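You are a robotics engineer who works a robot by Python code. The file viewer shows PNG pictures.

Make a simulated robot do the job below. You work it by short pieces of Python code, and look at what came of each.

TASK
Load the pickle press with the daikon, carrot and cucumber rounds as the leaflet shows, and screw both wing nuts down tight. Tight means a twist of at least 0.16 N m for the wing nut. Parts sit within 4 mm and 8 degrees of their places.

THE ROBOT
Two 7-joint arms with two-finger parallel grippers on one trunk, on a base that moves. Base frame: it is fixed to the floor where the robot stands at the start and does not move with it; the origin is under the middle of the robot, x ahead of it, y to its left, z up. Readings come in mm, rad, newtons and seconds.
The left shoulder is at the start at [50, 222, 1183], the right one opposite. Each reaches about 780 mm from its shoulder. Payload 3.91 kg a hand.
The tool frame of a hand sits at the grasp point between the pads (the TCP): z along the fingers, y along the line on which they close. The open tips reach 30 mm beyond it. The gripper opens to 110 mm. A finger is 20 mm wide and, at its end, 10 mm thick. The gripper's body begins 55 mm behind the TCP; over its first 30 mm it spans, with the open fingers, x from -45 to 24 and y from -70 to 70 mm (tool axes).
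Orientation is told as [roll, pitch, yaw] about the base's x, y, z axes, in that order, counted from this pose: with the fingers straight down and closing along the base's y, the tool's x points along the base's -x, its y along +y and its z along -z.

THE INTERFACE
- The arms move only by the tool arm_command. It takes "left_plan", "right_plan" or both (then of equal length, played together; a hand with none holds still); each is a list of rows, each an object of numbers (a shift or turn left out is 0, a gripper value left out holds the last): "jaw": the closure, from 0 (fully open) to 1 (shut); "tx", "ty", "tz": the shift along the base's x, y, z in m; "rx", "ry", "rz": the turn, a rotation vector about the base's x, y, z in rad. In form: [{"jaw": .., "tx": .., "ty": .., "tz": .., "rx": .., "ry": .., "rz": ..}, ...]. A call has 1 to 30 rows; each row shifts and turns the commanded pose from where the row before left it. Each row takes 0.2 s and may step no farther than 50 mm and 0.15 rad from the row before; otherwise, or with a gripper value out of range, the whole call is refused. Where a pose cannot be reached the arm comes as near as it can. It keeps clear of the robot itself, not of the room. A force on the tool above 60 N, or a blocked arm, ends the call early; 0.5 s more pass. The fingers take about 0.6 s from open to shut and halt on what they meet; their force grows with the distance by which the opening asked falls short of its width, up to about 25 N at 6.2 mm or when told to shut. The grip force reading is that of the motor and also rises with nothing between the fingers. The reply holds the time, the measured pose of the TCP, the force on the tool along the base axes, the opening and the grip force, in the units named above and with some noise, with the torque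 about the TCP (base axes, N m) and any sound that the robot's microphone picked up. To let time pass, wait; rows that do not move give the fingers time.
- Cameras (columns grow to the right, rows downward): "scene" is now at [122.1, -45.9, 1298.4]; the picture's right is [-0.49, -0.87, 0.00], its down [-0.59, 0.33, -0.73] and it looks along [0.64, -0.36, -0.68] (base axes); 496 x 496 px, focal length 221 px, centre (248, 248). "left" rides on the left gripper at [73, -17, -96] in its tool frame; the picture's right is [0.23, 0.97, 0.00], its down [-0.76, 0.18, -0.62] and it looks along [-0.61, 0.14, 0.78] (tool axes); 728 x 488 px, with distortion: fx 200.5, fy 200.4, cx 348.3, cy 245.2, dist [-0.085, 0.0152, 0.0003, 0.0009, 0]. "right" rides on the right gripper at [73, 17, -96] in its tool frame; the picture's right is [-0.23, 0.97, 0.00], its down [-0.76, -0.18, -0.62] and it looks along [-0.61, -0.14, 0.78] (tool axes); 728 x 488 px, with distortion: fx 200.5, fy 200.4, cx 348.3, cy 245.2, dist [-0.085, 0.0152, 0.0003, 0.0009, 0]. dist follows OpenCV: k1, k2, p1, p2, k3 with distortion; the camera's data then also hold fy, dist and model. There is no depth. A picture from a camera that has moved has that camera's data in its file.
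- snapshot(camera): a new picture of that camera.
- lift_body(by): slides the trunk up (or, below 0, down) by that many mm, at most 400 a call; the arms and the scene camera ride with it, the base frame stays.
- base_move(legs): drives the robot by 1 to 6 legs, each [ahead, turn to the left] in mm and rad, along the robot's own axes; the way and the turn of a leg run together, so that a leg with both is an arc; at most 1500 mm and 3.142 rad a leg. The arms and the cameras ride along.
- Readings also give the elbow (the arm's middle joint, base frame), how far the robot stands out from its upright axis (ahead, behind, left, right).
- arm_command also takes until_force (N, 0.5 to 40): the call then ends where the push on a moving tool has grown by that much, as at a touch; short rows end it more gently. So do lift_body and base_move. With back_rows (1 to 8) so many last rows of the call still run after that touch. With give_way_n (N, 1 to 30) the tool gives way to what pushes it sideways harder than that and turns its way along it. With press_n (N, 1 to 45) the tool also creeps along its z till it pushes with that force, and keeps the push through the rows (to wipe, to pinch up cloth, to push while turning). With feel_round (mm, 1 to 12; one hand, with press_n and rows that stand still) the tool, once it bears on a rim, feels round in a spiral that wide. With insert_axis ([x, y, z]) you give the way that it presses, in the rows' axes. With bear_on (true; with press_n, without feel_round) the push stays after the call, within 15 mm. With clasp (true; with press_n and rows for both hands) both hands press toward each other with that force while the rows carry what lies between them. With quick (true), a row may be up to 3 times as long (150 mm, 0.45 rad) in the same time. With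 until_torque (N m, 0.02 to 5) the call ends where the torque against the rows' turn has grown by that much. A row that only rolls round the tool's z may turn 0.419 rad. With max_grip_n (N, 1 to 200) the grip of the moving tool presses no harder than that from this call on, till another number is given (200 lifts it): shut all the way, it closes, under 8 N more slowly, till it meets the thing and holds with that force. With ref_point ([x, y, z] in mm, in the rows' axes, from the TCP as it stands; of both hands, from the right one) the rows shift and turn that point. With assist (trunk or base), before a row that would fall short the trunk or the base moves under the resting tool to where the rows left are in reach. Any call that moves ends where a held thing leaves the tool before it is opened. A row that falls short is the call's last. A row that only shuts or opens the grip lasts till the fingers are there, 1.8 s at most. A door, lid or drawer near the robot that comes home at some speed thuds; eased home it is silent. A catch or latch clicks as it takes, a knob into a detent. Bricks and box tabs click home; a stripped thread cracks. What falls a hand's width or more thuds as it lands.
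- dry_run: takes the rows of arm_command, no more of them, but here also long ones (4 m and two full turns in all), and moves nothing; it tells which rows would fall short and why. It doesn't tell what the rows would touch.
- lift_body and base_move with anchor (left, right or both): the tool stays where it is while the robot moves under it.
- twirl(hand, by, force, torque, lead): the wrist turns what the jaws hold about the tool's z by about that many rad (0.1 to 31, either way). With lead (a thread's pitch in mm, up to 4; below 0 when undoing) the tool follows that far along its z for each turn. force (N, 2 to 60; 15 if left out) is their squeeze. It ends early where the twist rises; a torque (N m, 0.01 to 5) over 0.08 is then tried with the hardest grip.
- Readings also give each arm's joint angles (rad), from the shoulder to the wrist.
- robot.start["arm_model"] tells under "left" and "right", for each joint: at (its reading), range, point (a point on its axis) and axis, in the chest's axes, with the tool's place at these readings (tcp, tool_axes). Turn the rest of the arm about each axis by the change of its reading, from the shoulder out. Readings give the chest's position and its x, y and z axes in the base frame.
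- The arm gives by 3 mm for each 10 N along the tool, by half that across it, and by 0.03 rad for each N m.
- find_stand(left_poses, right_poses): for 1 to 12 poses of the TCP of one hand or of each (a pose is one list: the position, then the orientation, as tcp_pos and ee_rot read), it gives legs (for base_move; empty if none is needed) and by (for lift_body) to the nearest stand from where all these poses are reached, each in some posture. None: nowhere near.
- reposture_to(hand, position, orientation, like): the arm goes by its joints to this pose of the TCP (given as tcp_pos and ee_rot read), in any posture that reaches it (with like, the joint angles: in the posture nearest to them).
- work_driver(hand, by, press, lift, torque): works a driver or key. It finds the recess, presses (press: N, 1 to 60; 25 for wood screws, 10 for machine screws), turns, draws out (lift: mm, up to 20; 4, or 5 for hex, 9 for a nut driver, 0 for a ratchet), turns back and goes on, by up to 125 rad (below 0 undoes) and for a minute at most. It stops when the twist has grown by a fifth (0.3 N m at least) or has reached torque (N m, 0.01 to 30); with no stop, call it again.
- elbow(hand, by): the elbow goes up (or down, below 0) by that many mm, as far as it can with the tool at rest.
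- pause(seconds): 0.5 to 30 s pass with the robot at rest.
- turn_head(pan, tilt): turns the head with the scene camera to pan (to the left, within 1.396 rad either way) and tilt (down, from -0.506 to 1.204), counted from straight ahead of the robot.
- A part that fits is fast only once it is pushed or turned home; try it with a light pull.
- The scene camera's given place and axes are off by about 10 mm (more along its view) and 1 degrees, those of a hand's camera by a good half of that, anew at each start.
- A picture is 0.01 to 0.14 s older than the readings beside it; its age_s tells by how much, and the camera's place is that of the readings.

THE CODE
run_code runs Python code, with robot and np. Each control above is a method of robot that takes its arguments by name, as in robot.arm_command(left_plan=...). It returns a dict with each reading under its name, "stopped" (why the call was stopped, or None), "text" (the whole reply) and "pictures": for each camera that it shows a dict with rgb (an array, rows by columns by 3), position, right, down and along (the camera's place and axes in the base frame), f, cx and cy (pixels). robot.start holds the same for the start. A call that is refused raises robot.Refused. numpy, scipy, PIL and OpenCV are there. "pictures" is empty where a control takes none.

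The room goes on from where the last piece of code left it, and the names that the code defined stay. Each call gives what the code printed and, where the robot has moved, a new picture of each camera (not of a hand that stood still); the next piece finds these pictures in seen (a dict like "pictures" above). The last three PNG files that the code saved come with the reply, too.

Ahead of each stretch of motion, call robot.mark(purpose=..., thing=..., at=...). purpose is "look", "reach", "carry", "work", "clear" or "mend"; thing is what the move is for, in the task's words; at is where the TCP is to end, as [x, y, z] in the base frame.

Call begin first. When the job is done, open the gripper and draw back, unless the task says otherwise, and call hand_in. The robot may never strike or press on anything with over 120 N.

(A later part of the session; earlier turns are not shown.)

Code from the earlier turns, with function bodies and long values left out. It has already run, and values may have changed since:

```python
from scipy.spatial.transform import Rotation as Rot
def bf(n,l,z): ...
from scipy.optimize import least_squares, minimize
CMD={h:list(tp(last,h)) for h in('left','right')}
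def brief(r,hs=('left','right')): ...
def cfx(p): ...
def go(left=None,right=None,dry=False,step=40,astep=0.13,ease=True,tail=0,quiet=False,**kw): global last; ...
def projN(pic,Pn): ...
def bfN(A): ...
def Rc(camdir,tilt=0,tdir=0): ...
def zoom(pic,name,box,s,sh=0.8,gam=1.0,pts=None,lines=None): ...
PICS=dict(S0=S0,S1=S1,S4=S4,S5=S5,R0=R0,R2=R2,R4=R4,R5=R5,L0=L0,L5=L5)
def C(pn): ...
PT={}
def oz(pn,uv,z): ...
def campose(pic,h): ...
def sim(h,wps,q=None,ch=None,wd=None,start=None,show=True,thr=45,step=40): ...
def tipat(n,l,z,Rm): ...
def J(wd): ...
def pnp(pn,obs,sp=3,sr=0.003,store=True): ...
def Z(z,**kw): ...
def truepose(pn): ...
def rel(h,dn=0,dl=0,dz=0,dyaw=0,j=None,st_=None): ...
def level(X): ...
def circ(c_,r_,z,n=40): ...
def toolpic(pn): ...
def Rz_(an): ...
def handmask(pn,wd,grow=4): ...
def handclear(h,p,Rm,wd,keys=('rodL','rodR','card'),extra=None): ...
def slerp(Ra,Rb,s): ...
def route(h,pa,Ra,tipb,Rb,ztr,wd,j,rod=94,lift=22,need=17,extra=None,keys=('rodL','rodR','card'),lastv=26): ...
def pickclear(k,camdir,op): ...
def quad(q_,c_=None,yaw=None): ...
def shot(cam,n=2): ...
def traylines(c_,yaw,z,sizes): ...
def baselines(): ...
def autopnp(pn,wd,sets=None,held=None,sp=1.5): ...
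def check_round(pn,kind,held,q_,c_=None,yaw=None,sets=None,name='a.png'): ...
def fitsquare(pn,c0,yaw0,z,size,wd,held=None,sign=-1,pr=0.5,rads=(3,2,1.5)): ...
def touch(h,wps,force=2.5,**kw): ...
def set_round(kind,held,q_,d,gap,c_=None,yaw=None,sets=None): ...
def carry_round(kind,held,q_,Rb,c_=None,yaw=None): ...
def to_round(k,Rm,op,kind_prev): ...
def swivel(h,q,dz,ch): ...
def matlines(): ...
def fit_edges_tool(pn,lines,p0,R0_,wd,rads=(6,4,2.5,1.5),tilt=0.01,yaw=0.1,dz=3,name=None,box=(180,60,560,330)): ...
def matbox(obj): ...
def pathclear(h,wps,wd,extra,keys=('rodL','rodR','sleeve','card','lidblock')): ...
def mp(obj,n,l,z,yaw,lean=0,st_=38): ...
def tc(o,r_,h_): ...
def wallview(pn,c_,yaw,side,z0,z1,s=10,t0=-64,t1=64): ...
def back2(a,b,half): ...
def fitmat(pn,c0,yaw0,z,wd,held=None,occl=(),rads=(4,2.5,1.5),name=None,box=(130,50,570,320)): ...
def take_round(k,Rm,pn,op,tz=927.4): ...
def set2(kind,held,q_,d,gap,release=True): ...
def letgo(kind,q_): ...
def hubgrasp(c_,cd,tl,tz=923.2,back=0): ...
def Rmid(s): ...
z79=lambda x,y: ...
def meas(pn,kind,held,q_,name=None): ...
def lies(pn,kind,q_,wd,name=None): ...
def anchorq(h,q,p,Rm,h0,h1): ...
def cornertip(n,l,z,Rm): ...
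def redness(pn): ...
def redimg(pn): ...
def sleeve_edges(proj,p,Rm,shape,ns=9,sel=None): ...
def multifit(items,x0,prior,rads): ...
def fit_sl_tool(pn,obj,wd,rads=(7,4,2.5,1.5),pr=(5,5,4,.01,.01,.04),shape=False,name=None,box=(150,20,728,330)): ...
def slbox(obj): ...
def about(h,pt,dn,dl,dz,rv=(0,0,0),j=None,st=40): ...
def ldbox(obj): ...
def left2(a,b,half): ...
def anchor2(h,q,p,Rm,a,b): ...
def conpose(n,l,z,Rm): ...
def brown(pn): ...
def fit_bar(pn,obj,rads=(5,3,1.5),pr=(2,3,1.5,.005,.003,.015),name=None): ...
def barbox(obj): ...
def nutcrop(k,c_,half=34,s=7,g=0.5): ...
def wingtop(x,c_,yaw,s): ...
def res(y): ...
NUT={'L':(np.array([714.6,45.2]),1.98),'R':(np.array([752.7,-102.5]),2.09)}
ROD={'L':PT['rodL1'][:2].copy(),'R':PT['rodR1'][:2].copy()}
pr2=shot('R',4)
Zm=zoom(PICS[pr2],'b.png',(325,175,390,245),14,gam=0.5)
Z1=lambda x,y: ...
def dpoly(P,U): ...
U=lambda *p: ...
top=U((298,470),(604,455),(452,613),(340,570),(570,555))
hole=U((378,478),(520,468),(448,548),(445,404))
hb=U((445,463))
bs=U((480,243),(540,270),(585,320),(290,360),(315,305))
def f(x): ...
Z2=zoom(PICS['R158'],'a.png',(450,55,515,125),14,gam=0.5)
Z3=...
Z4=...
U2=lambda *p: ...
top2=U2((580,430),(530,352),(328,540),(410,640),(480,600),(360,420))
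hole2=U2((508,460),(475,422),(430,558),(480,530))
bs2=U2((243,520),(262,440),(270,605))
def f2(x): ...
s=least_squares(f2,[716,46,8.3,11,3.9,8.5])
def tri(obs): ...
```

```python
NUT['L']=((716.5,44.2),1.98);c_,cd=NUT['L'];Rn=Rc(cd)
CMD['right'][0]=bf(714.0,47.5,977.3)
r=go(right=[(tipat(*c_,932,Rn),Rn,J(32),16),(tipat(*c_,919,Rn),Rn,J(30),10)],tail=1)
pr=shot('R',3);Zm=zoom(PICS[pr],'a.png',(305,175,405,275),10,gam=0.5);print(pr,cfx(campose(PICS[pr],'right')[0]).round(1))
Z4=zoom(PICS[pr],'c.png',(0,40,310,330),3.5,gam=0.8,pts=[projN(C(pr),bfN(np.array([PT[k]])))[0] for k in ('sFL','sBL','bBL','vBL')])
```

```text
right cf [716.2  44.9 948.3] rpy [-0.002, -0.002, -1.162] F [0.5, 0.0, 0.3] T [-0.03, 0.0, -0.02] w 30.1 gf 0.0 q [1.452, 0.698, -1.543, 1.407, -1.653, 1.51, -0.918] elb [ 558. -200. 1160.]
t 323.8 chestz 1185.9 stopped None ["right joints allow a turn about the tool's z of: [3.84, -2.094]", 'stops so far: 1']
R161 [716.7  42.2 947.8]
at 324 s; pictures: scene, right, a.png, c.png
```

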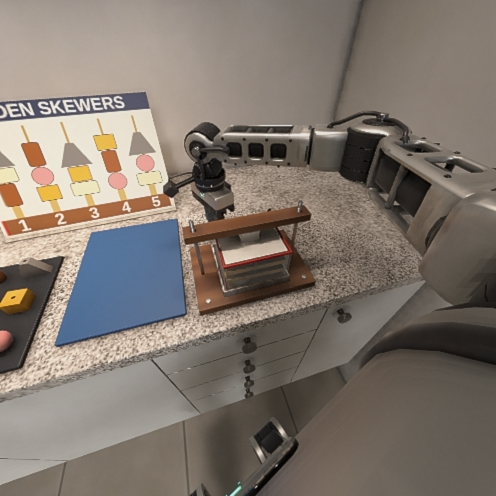

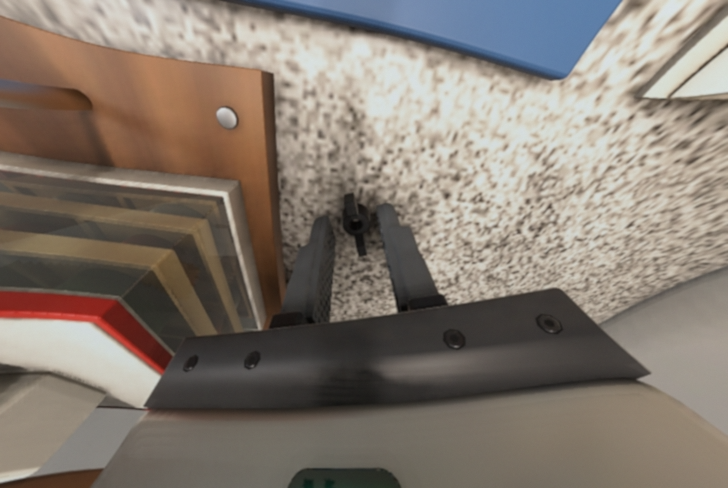

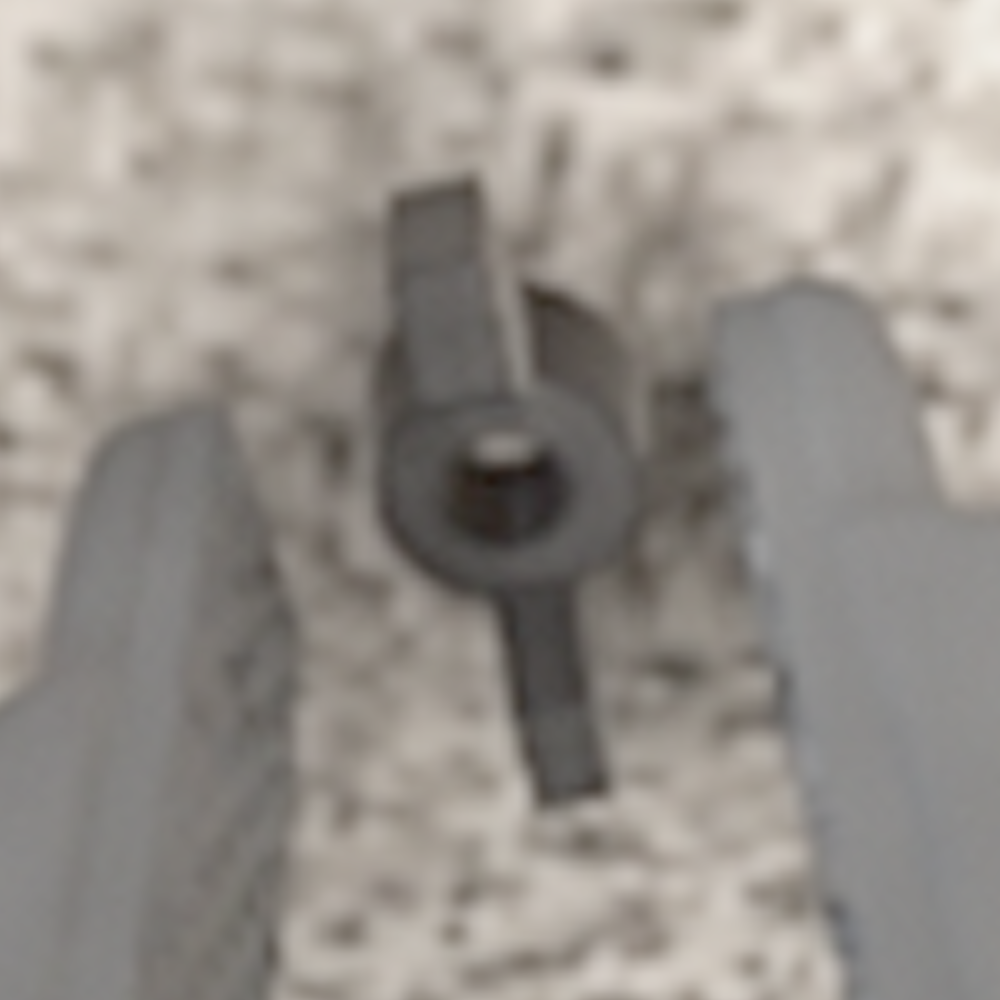

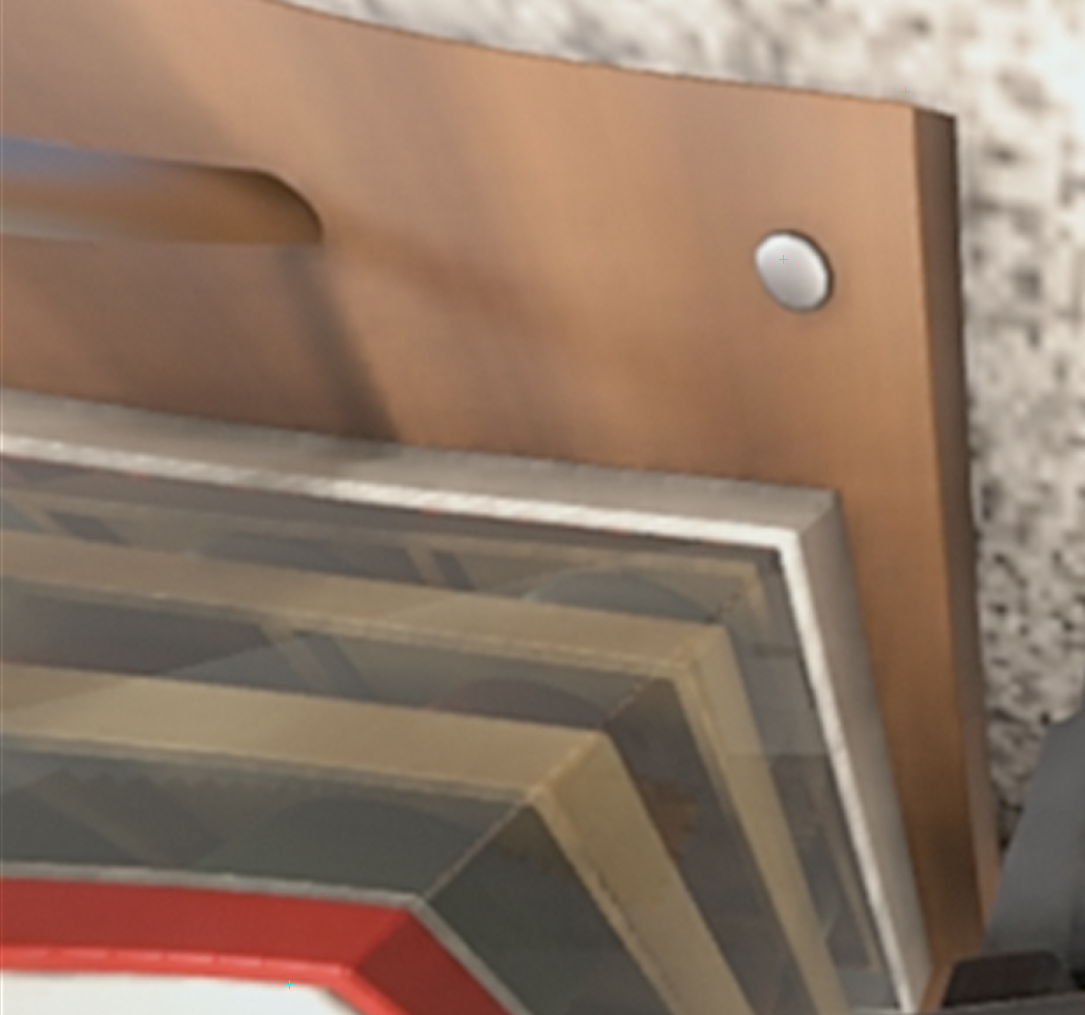

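```python
pnp(pr,Z(Z4,sBL=(793,270),bBL=(913,104),vBL=(345,968)),store=False)
p,Rm=truepose(pr);print(cfx(p).round(1))
hb_=oz(pr,Zm(510,492),920);print(hb_,'in tool',(Rm.T@(bf(*hb_)-p)).round(1))
print(tri([(pr,Zm(510,492)),('R158',Z2(452,490))]))
# nut model in tool frame
def nutlines(p,Rn_):
    L=[circ((0,0),8.65,10.1),circ((0,0),4.1,10.1),circ((0,0),9.4,0)]
    for s in(-1,1): L.append(np.array([(s*r_,b*2.5,19.7) for r_,b in((12,-1),(12,1),(20.3,1),(20.3,-1),(12,-1))]))
    return [l@Rn_.T+p for l in L]
zoom(PICS[pr],'a.png',(305,175,405,275),10,gam=0.5,lines=[projN(C(pr),l) for l in nutlines(bf(hb_[0],hb_[1],909.8),Rz_(1.98))])
```

```text
R161 dp [-0.47  1.61  2.24] [-0.22 -0.17 -0.16] res {'sBL': 0.5, 'bBL': 0.5, 'vBL': 0.2}
[716.3  43.4 950.3]
[717.4  42.3 920. ] in tool [-1.3  0.6 30.3]
(array([716.7,  43.7, 921.5]), array([-0.6, -0.8,  1.1,  0.8]))
at 324 s; pictures: a.png
```

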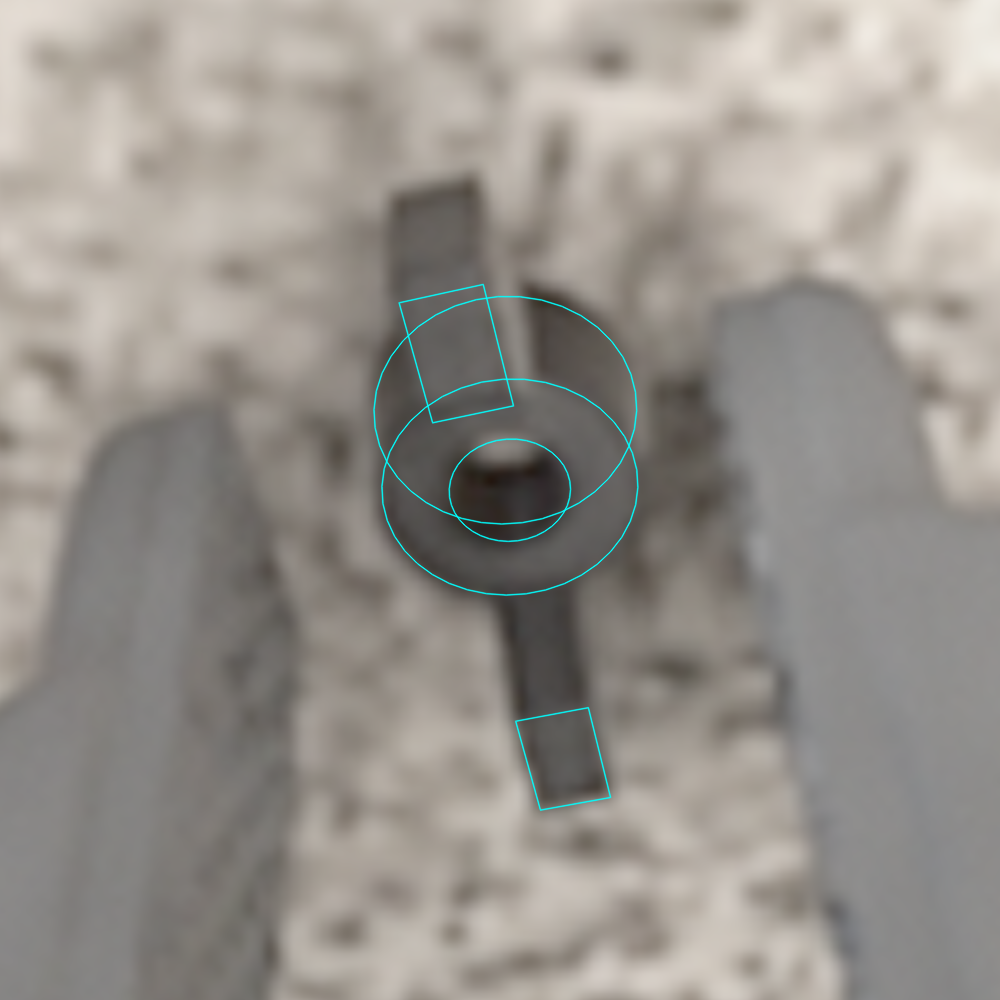

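```python
r=go(right=[rel('right',0.5,-0.4,-6.6,j=J(26),st_=7)],quiet=True)
r=robot.arm_command(right_plan=[dict(jaw=1.0),dict(tx=0.0),dict(tx=0.0)],max_grip_n=200);last=r;brief(r,['right'])
pr=shot('R',4);Zm=zoom(PICS[pr],'a.png',(305,175,405,275),10,gam=0.5);print(pr,cfx(campose(PICS[pr],'right')[0]).round(1))
```

```text
right cf [716.   43.2 940.4] rpy [-0.002, -0.002, -1.162] F [-0.1, 1.0, 0.1] T [0.02, 0.02, 0.01] w 18.6 gf 25.1 q [1.44, 0.696, -1.548, 1.405, -1.66, 1.497, -0.92] elb [ 558. -197. 1159.]
t 325.6 chestz 1185.9 stopped None ["right joints allow a turn about the tool's z of: [3.84, -2.094]", 'stops so far: 1']
R162 [715.4  43.5 941.1]
at 326 s; pictures: scene, right, a.png
```

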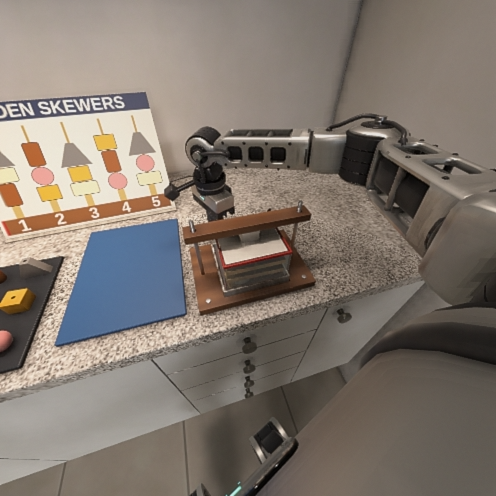

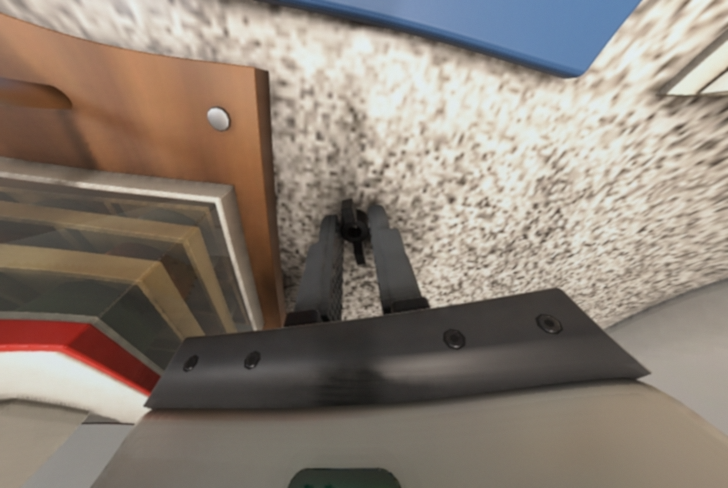

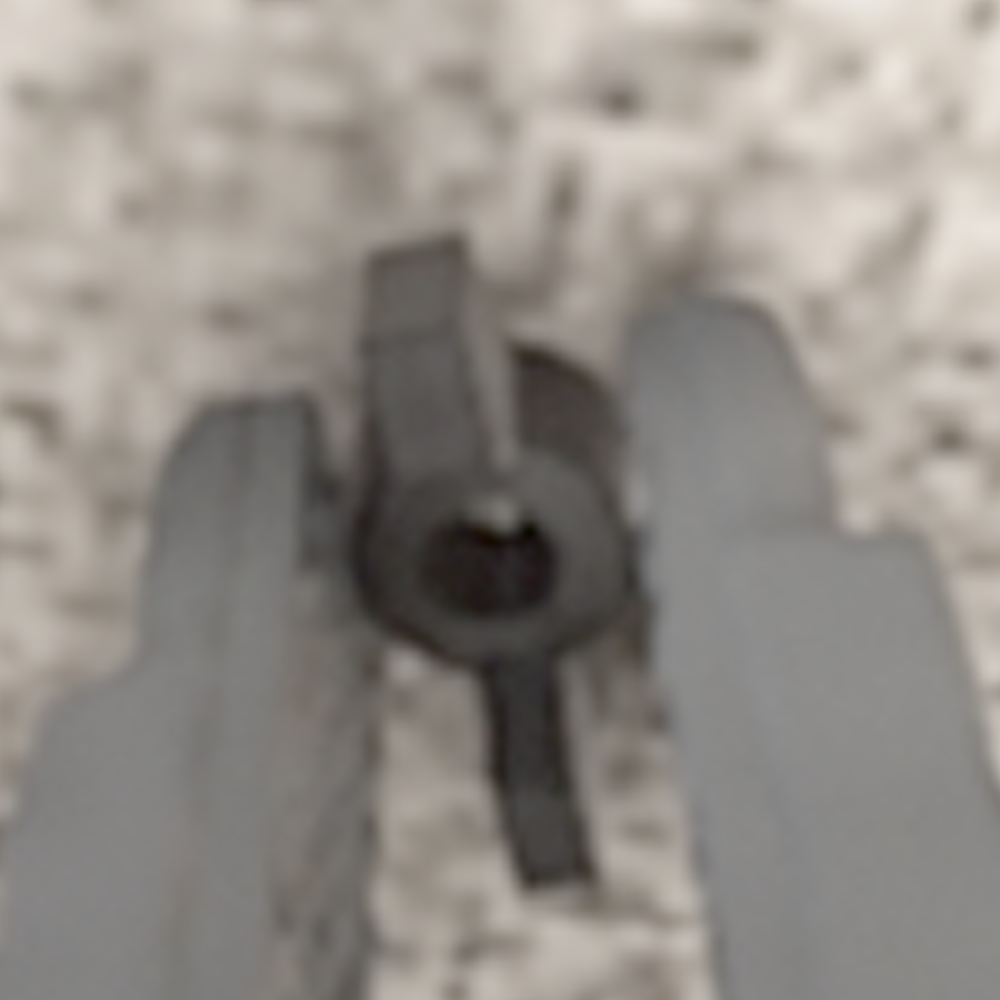

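```python
tpz=toolpic(pr)
U=lambda *p:np.array([Zm(*q) for q in p])
top=U((350,560),(628,560),(490,668),(400,640),(590,630));hole=U((420,570),(555,562),(490,618));bs=U((520,342),(570,362),(605,400));wt=U((522,892),(598,880))
def nut_tool(x):
    Rn_=Rot.from_rotvec(x[3:6]).as_matrix()@np.diag([1,-1,-1.]);return np.array(x[:3]),Rn_
def f(x):
    p,Rn_=nut_tool(x);P=lambda r_,z:projN(tpz,circ((0,0),r_,z,120)@Rn_.T+p)
    W=projN(tpz,np.array([(-20.3,2.5,19.7),(-20.3,-2.5,19.7)])@Rn_.T+p)
    return np.r_[dpoly(P(8.8,x[6]),top),dpoly(P(4.2,x[6]),hole),dpoly(P(9.4,0),bs),(W-wt).ravel(),(x[2]-31.8)/2,x[3:5]/0.03,(x[6]-10.5)/1.5]
s=least_squares(f,[0,0,31.8,0,0,0,10.5]);print(s.x.round(3),s.fun.round(1))
NT=nut_tool(s.x)
zoom(PICS[pr],'a.png',(305,175,405,275),10,gam=0.5,lines=[projN(tpz,l) for l in nutlines(*NT)])
Ra=Rc(3.75);R0_=CMD['right'][1];rl=np.array(ROD['L'])
w=[(tipat(717.5,44.5,945,R0_),R0_,1.0,25),(tipat(712,52,1020,slerp(R0_,Ra,.15)),slerp(R0_,Ra,.15),1.0),(tipat(668,72,1090,slerp(R0_,Ra,.5)),slerp(R0_,Ra,.5),1.0),(tipat(598,90,1098,slerp(R0_,Ra,.9)),slerp(R0_,Ra,.9),1.0),(tipat(*rl,1079,Ra),Ra,1.0,20)]
sim('right',w,thr=40,wd=19);go(right=w,dry=True)
```

```text
[ 0.66 -0.62 30.77 -0.   -0.   -0.01 10.83] [ 0.1  0.   0.1  0.3  0.2  0.4  0.   0.6  0.4  0.3  0.1  0.  -0.2 -0.1 -0.3 -0.5 -0.1 -0.   0.2]
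right 17 rows; q [ 1.91  0.66 -1.61  1.85 -1.27  1.66 -2.21] elb [ 550. -192. 1268.] maxerr 0.0 {'rodL': (9, 'tip', 16), 'rodR': (39, 'fore', 0), 'sleeve': (13, 'body', 0), 'bar': (32, 'tip', 16)}
17 rows: every row is in reach
at 326 s; pictures: scene, a.png
```

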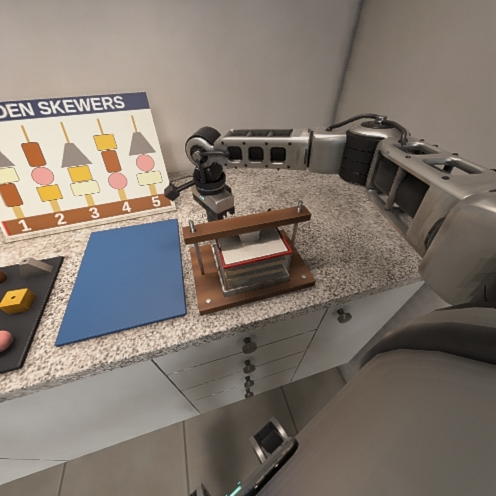

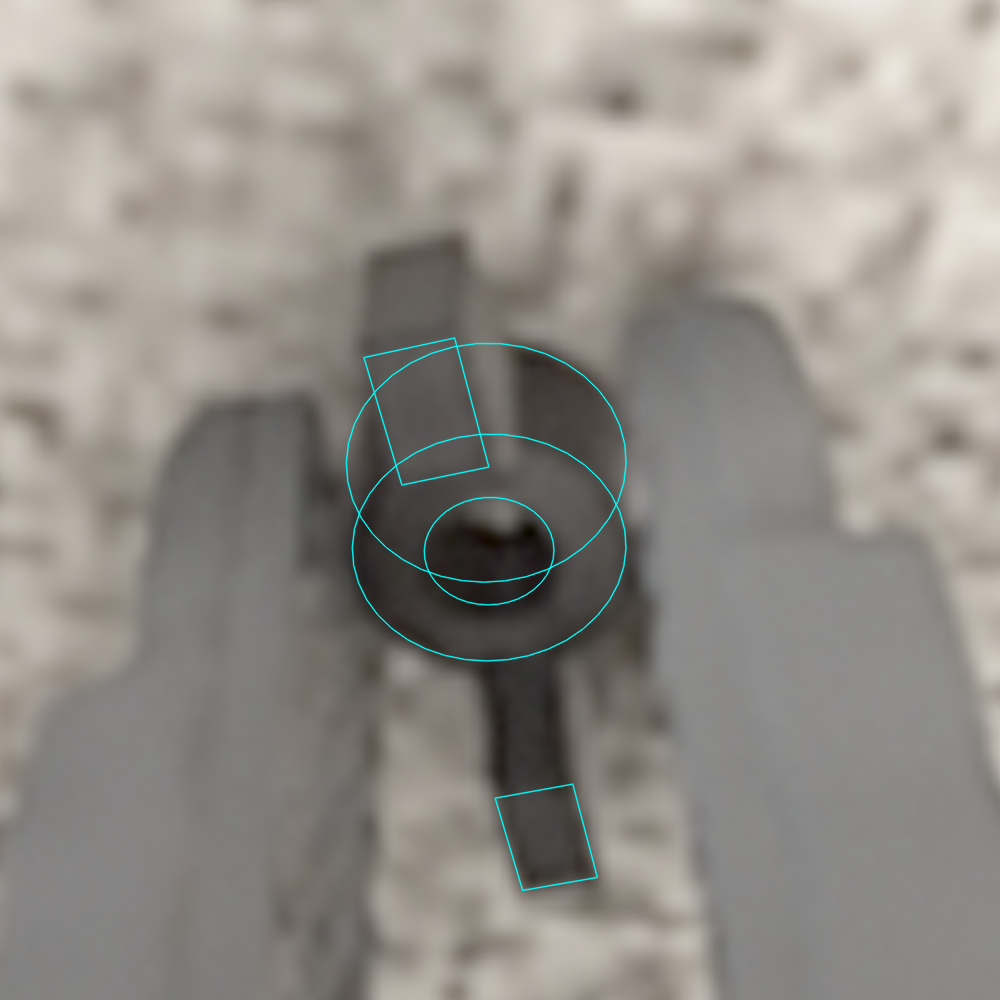

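```python
w[-1]=(tipat(*rl,1081,Ra),Ra,1.0,20)
robot.mark(purpose='carry',thing='left wing nut',at=[float(v) for v in tipat(*rl,1068,Ra)])
r=go(right=w,tail=1)
pr=shot('R',4);ps=shot('S',4);print(pr,ps,cfx(campose(PICS[pr],'right')[0]).round(1))
rodlines=lambda pn,k:[projN(C(pn),bfN(circ(ROD[k],r_,z))) for r_,z in((3,1068),(4,1046.5))]
Zm=zoom(PICS[pr],'a.png',(305,150,405,275),8,gam=0.55,lines=rodlines(pr,'L'));zoom(PICS[pr],'b.png',(305,150,405,275),8,gam=0.55)
Zs=zoom(PICS[ps],'c.png',(160,180,230,250),12,gam=0.7)
```

```text
right cf [ 577.9   92.4 1110.8] rpy [0.003, 0.0, 0.61] F [-0.2, -0.1, 0.3] T [-0.01, -0.02, -0.02] w 18.6 gf 25.0 q [1.775, 0.667, -1.442, 1.852, -1.34, 1.766, -2.182] elb [ 558. -192. 1239.]
t 329.4 chestz 1187.3 stopped None ["right joints allow a turn about the tool's z of: [5.585, -0.873]", 'stops so far: 1']
R163 S164 [ 577.6   91.8 1109.2]
at 329 s; pictures: scene, right, a.png, b.png, c.png
```

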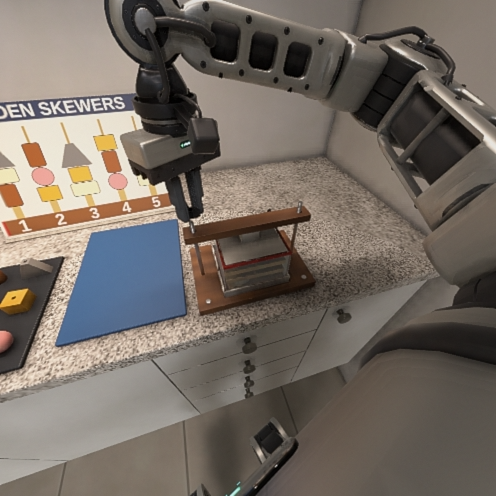

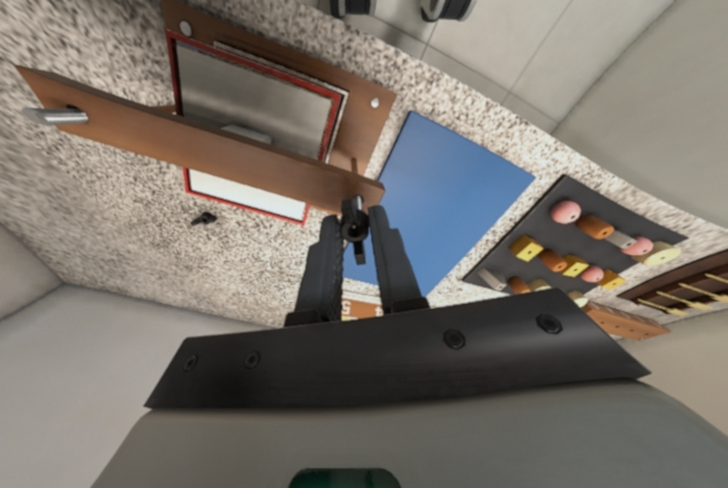

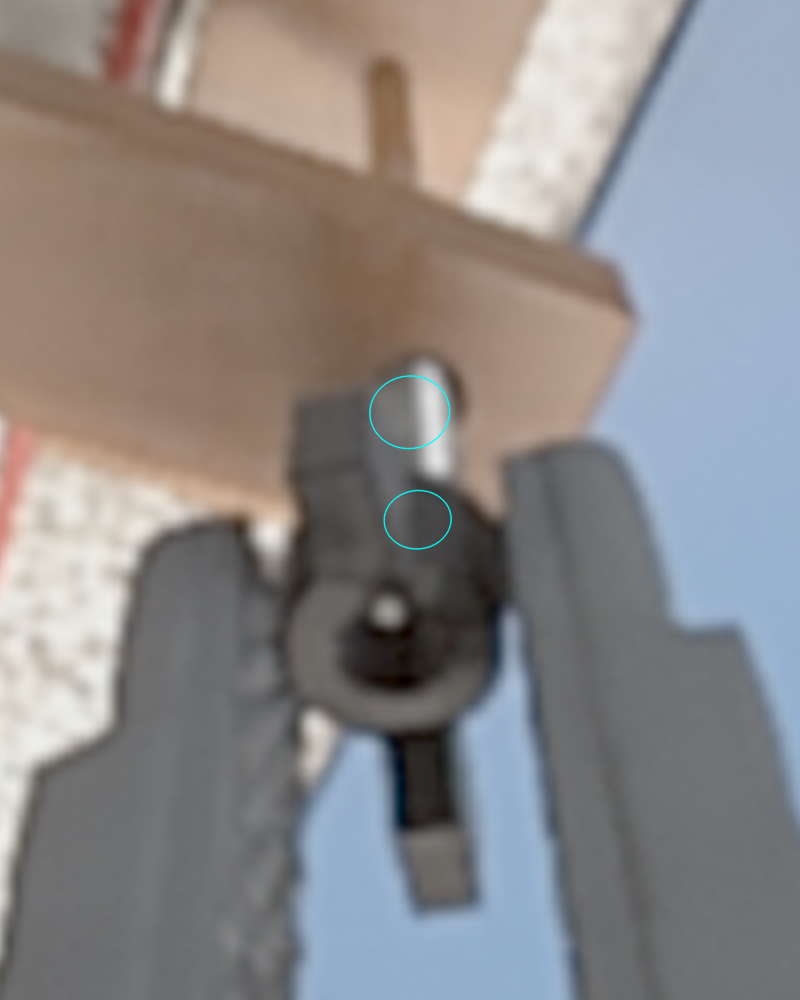

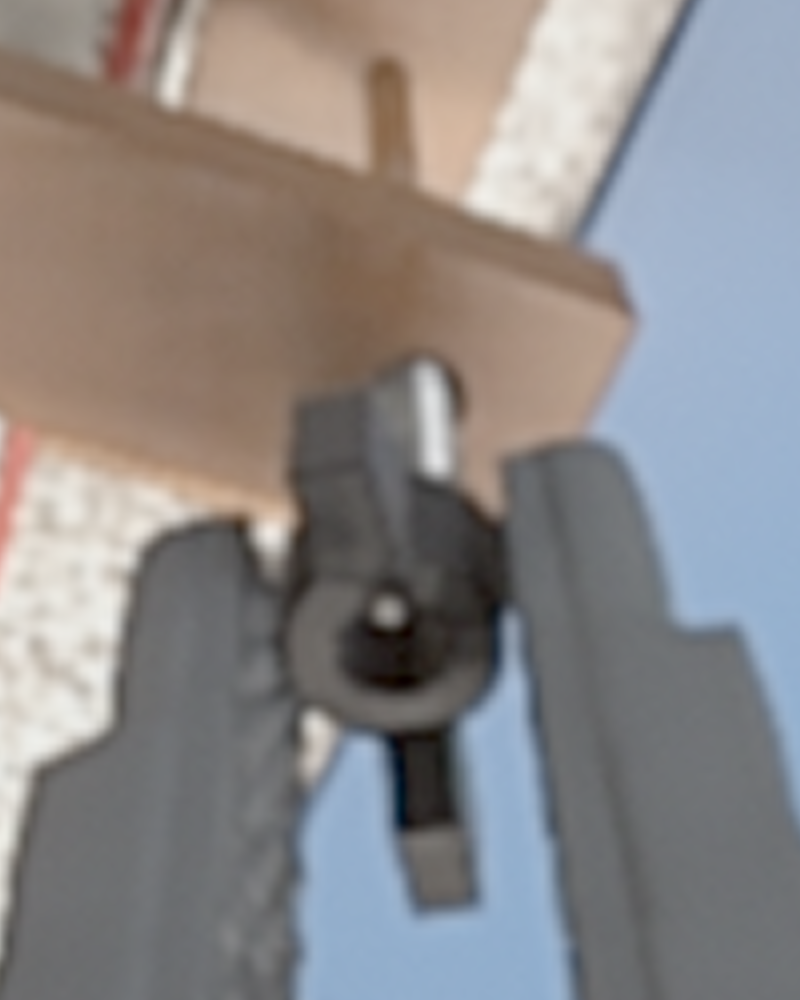

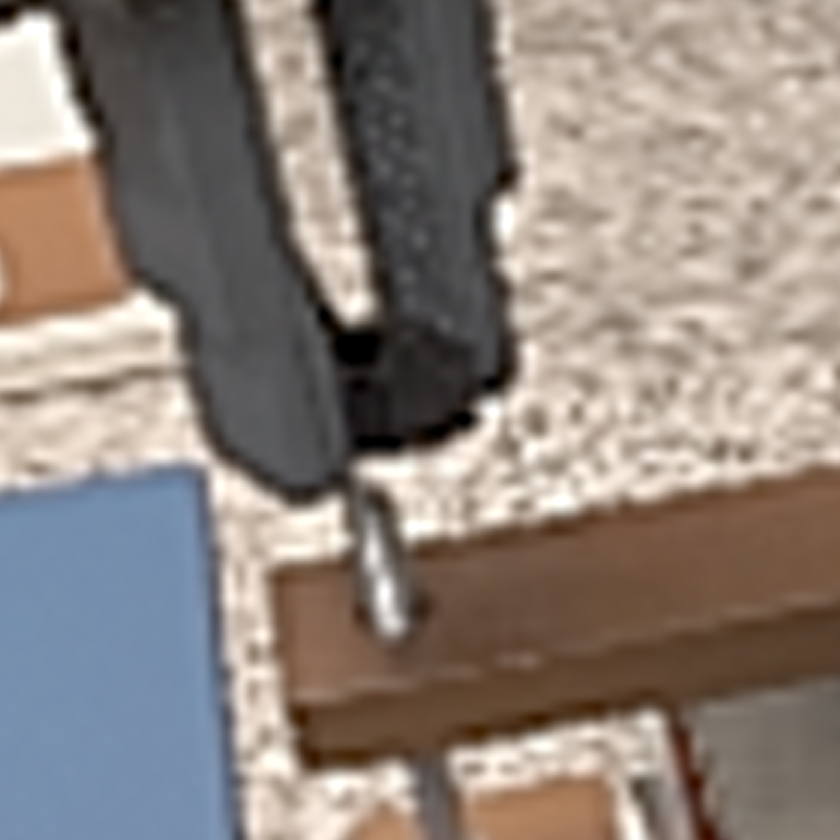

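```python
print({k:np.round(v,1).tolist() for k,v in PT.items() if k[0] in 'sbvr'})
ks=['sFL','sFR','bFL','vFL','vBL','vBR','rodR1','rodL1']+[k for k in('rodL0','vFR') if k in PT]
pts=[projN(C(pr),bfN(np.array([PT[k]])))[0] for k in ks]
Za=zoom(PICS[pr],'a.png',(270,60,420,240),6,gam=0.6,pts=pts)
Zb=zoom(PICS[pr],'b.png',(0,0,230,210),4.5,gam=0.6,pts=pts)
```

```text
{'bBR': [667.3, -122.1, 926.4], 'bFL': [492.1, 111.4, 926.5], 'bFR': [498.7, -126.7, 926.5], 'barL': [1035.3, -110.6, 924.6], 'barR': [1040.6, -310.8, 924.6], 'blBL': [795.7, 357.9, 916.5], 'blFL': [499.1, 355.1, 916.5], 'blFR': [502.4, 137.4, 916.5], 'rBL': [646.9, 65.1, 926.5], 'rBR': [651.3, -72.0, 926.3], 'rFL': [509.1, 61.0, 926.5], 'rFR': [513.8, -75.8, 926.1], 'rodL0': [577.1, 93.6, 928.1], 'rodL1': [577.0, 93.9, 1068.0], 'rodR0': [582.2, -105.1, 928.3], 'rodR1': [582.3, -105.0, 1067.8], 'sBL': [644.9, 96.2, 928.0], 'sBR': [650.0, -103.0, 928.5], 'sFL': [509.0, 92.5, 928.5], 'sFR': [514.6, -106.8, 928.5], 'slBL0': [954.3, -67.4, 912.6], 'slBL1': [953.8, -67.3, 988.4], 'slBR1': [958.6, -191.5, 988.1], 'slFL0': [828.0, -72.1, 912.1], 'slFL1': [828.2, -72.2, 988.1], 'slFR0': [829.6, -194.6, 914.3], 'slFR1': [836.0, -197.1, 988.2], 'bBL': [661.2, 116.2, 925.9], 'vFL': [516.0, 55.5, 1009.5], 'vBL': [642.0, 59.3, 1009.5], 'vBR': [645.8, -66.7, 1009.5]}
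at 329 s; pictures: a.png, b.png
```

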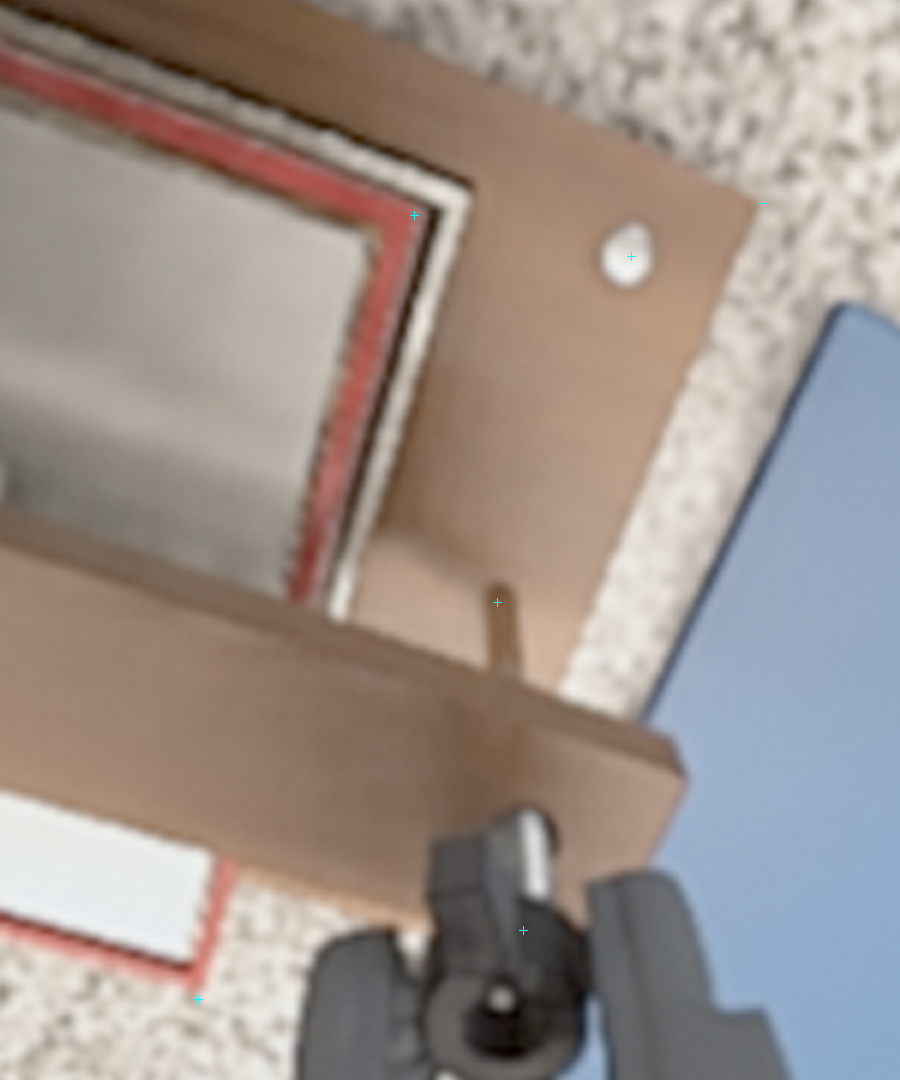

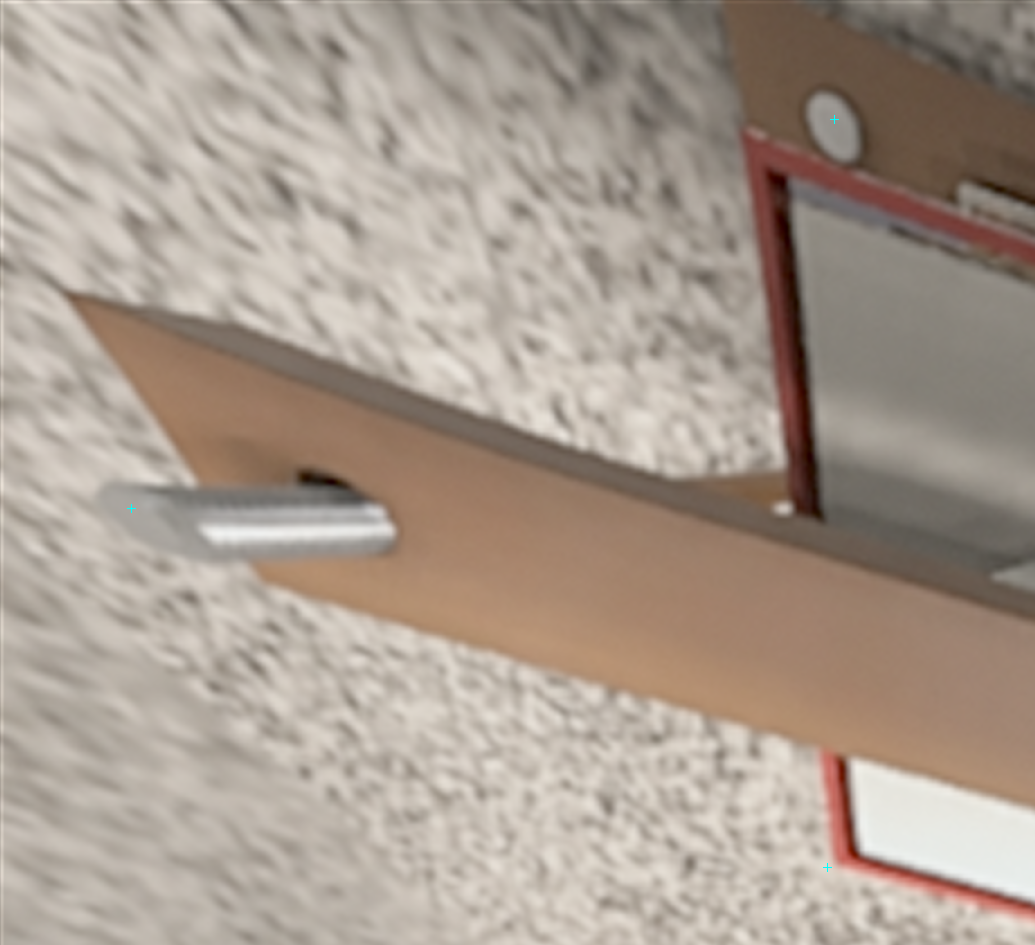

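```python
ob=Z(Za,sFL=(627,257),bFL=(757,205),vFL=(420,208),vBL=(203,992),rodL0=(498,597));ob.update(Z(Zb,sFR=(834,126),rodR1=(137,510),vBR=(838,864)))
pnp(pr,ob,store=False)
p,Rm=truepose(pr);print('tcp',cfx(p).round(1),'nut base',cfx(p+Rm@NT[0]).round(1),'z axis',cfx(Rm[:,2]).round(4))
print('rod top in tool',(Rm.T@(bf(*ROD['L'],1068)-p)).round(1),'nut',NT[0].round(1))
zoom(PICS[pr],'a.png',(325,175,385,250),13,gam=0.55,lines=rodlines(pr,'L')+[projN(C(pr),bfN(circ(ROD['L'],4,1065)))]+[projN(tpz,l) for l in nutlines(*NT)[2:3]])
print(cfx(CMD['right'][0]).round(1))
```

```text
R163 dp [ 1.54 -0.94  1.35] [ 0.27  0.32 -0.21] res {'sFL': 0.6, 'bFL': 0.8, 'vFL': 0.8, 'vBL': 0.6, 'rodL0': 0.5, 'sFR': 0.7, 'rodR1': 0.6, 'vBR': 2.1}
tcp [ 578.7   91.1 1110.3] nut base [ 578.3   90.4 1079.6] z axis [-0.01  0.01 -1.  ]
rod top in tool [-0.4  2.9 42.3] nut [ 0.7 -0.6 30.8]
[ 577.    93.9 1111. ]
at 329 s; pictures: a.png
```

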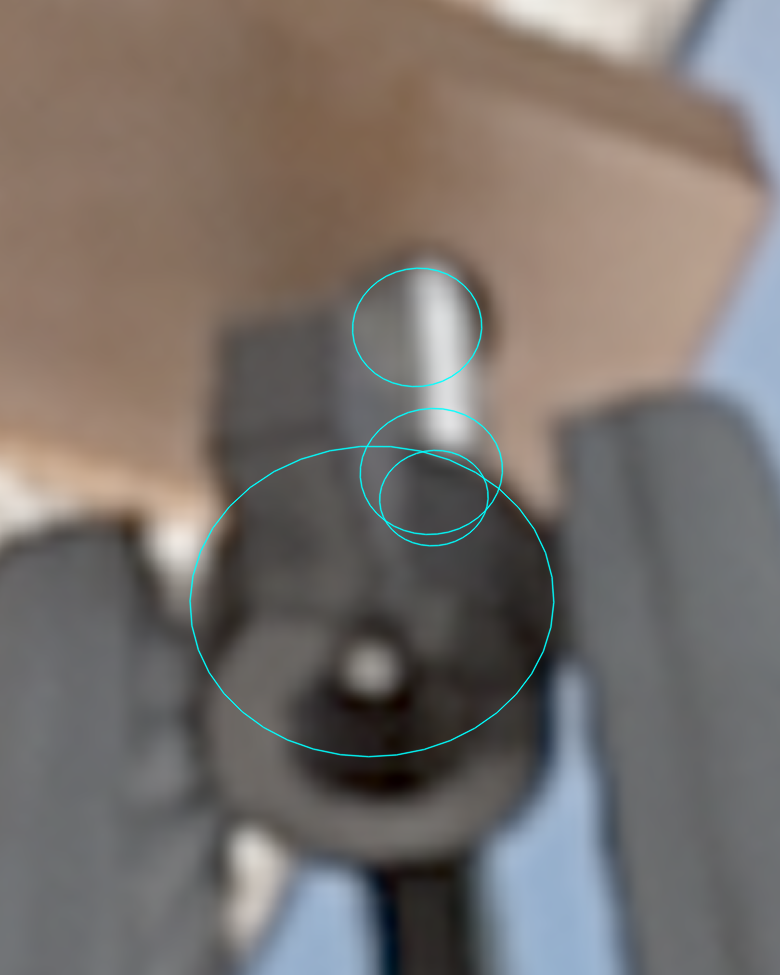

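```python
r=go(right=[rel('right',-1.0,2.5,-8.0,j=1.0,st_=5)],tail=1)
pr=shot('R',4);print(pr,cfx(campose(PICS[pr],'right')[0]).round(1))
pts=[projN(C(pr),bfN(np.array([PT[k]])))[0] for k in ks]
Za=zoom(PICS[pr],'a.png',(270,60,420,240),6,gam=0.6,pts=pts)
Zb=zoom(PICS[pr],'b.png',(0,0,230,210),4.5,gam=0.6,pts=pts)
Zc=zoom(PICS[pr],'c.png',(325,175,385,250),13,gam=0.55)
```

```text
right cf [ 577.1   94.4 1100.9] rpy [0.003, 0.002, 0.608] F [0.0, 1.0, -1.0] T [-0.04, 0.06, -0.02] w 18.6 gf 25.3 q [1.792, 0.665, -1.482, 1.855, -1.333, 1.733, -2.178] elb [ 557. -187. 1240.]
t 330.3 chestz 1183.2 stopped None ["right joints allow a turn about the tool's z of: [5.585, -0.873]", 'stops so far: 1']
R165 [ 576.7   93.6 1102.2]
at 330 s; pictures: scene, right, a.png, b.png, c.png
```

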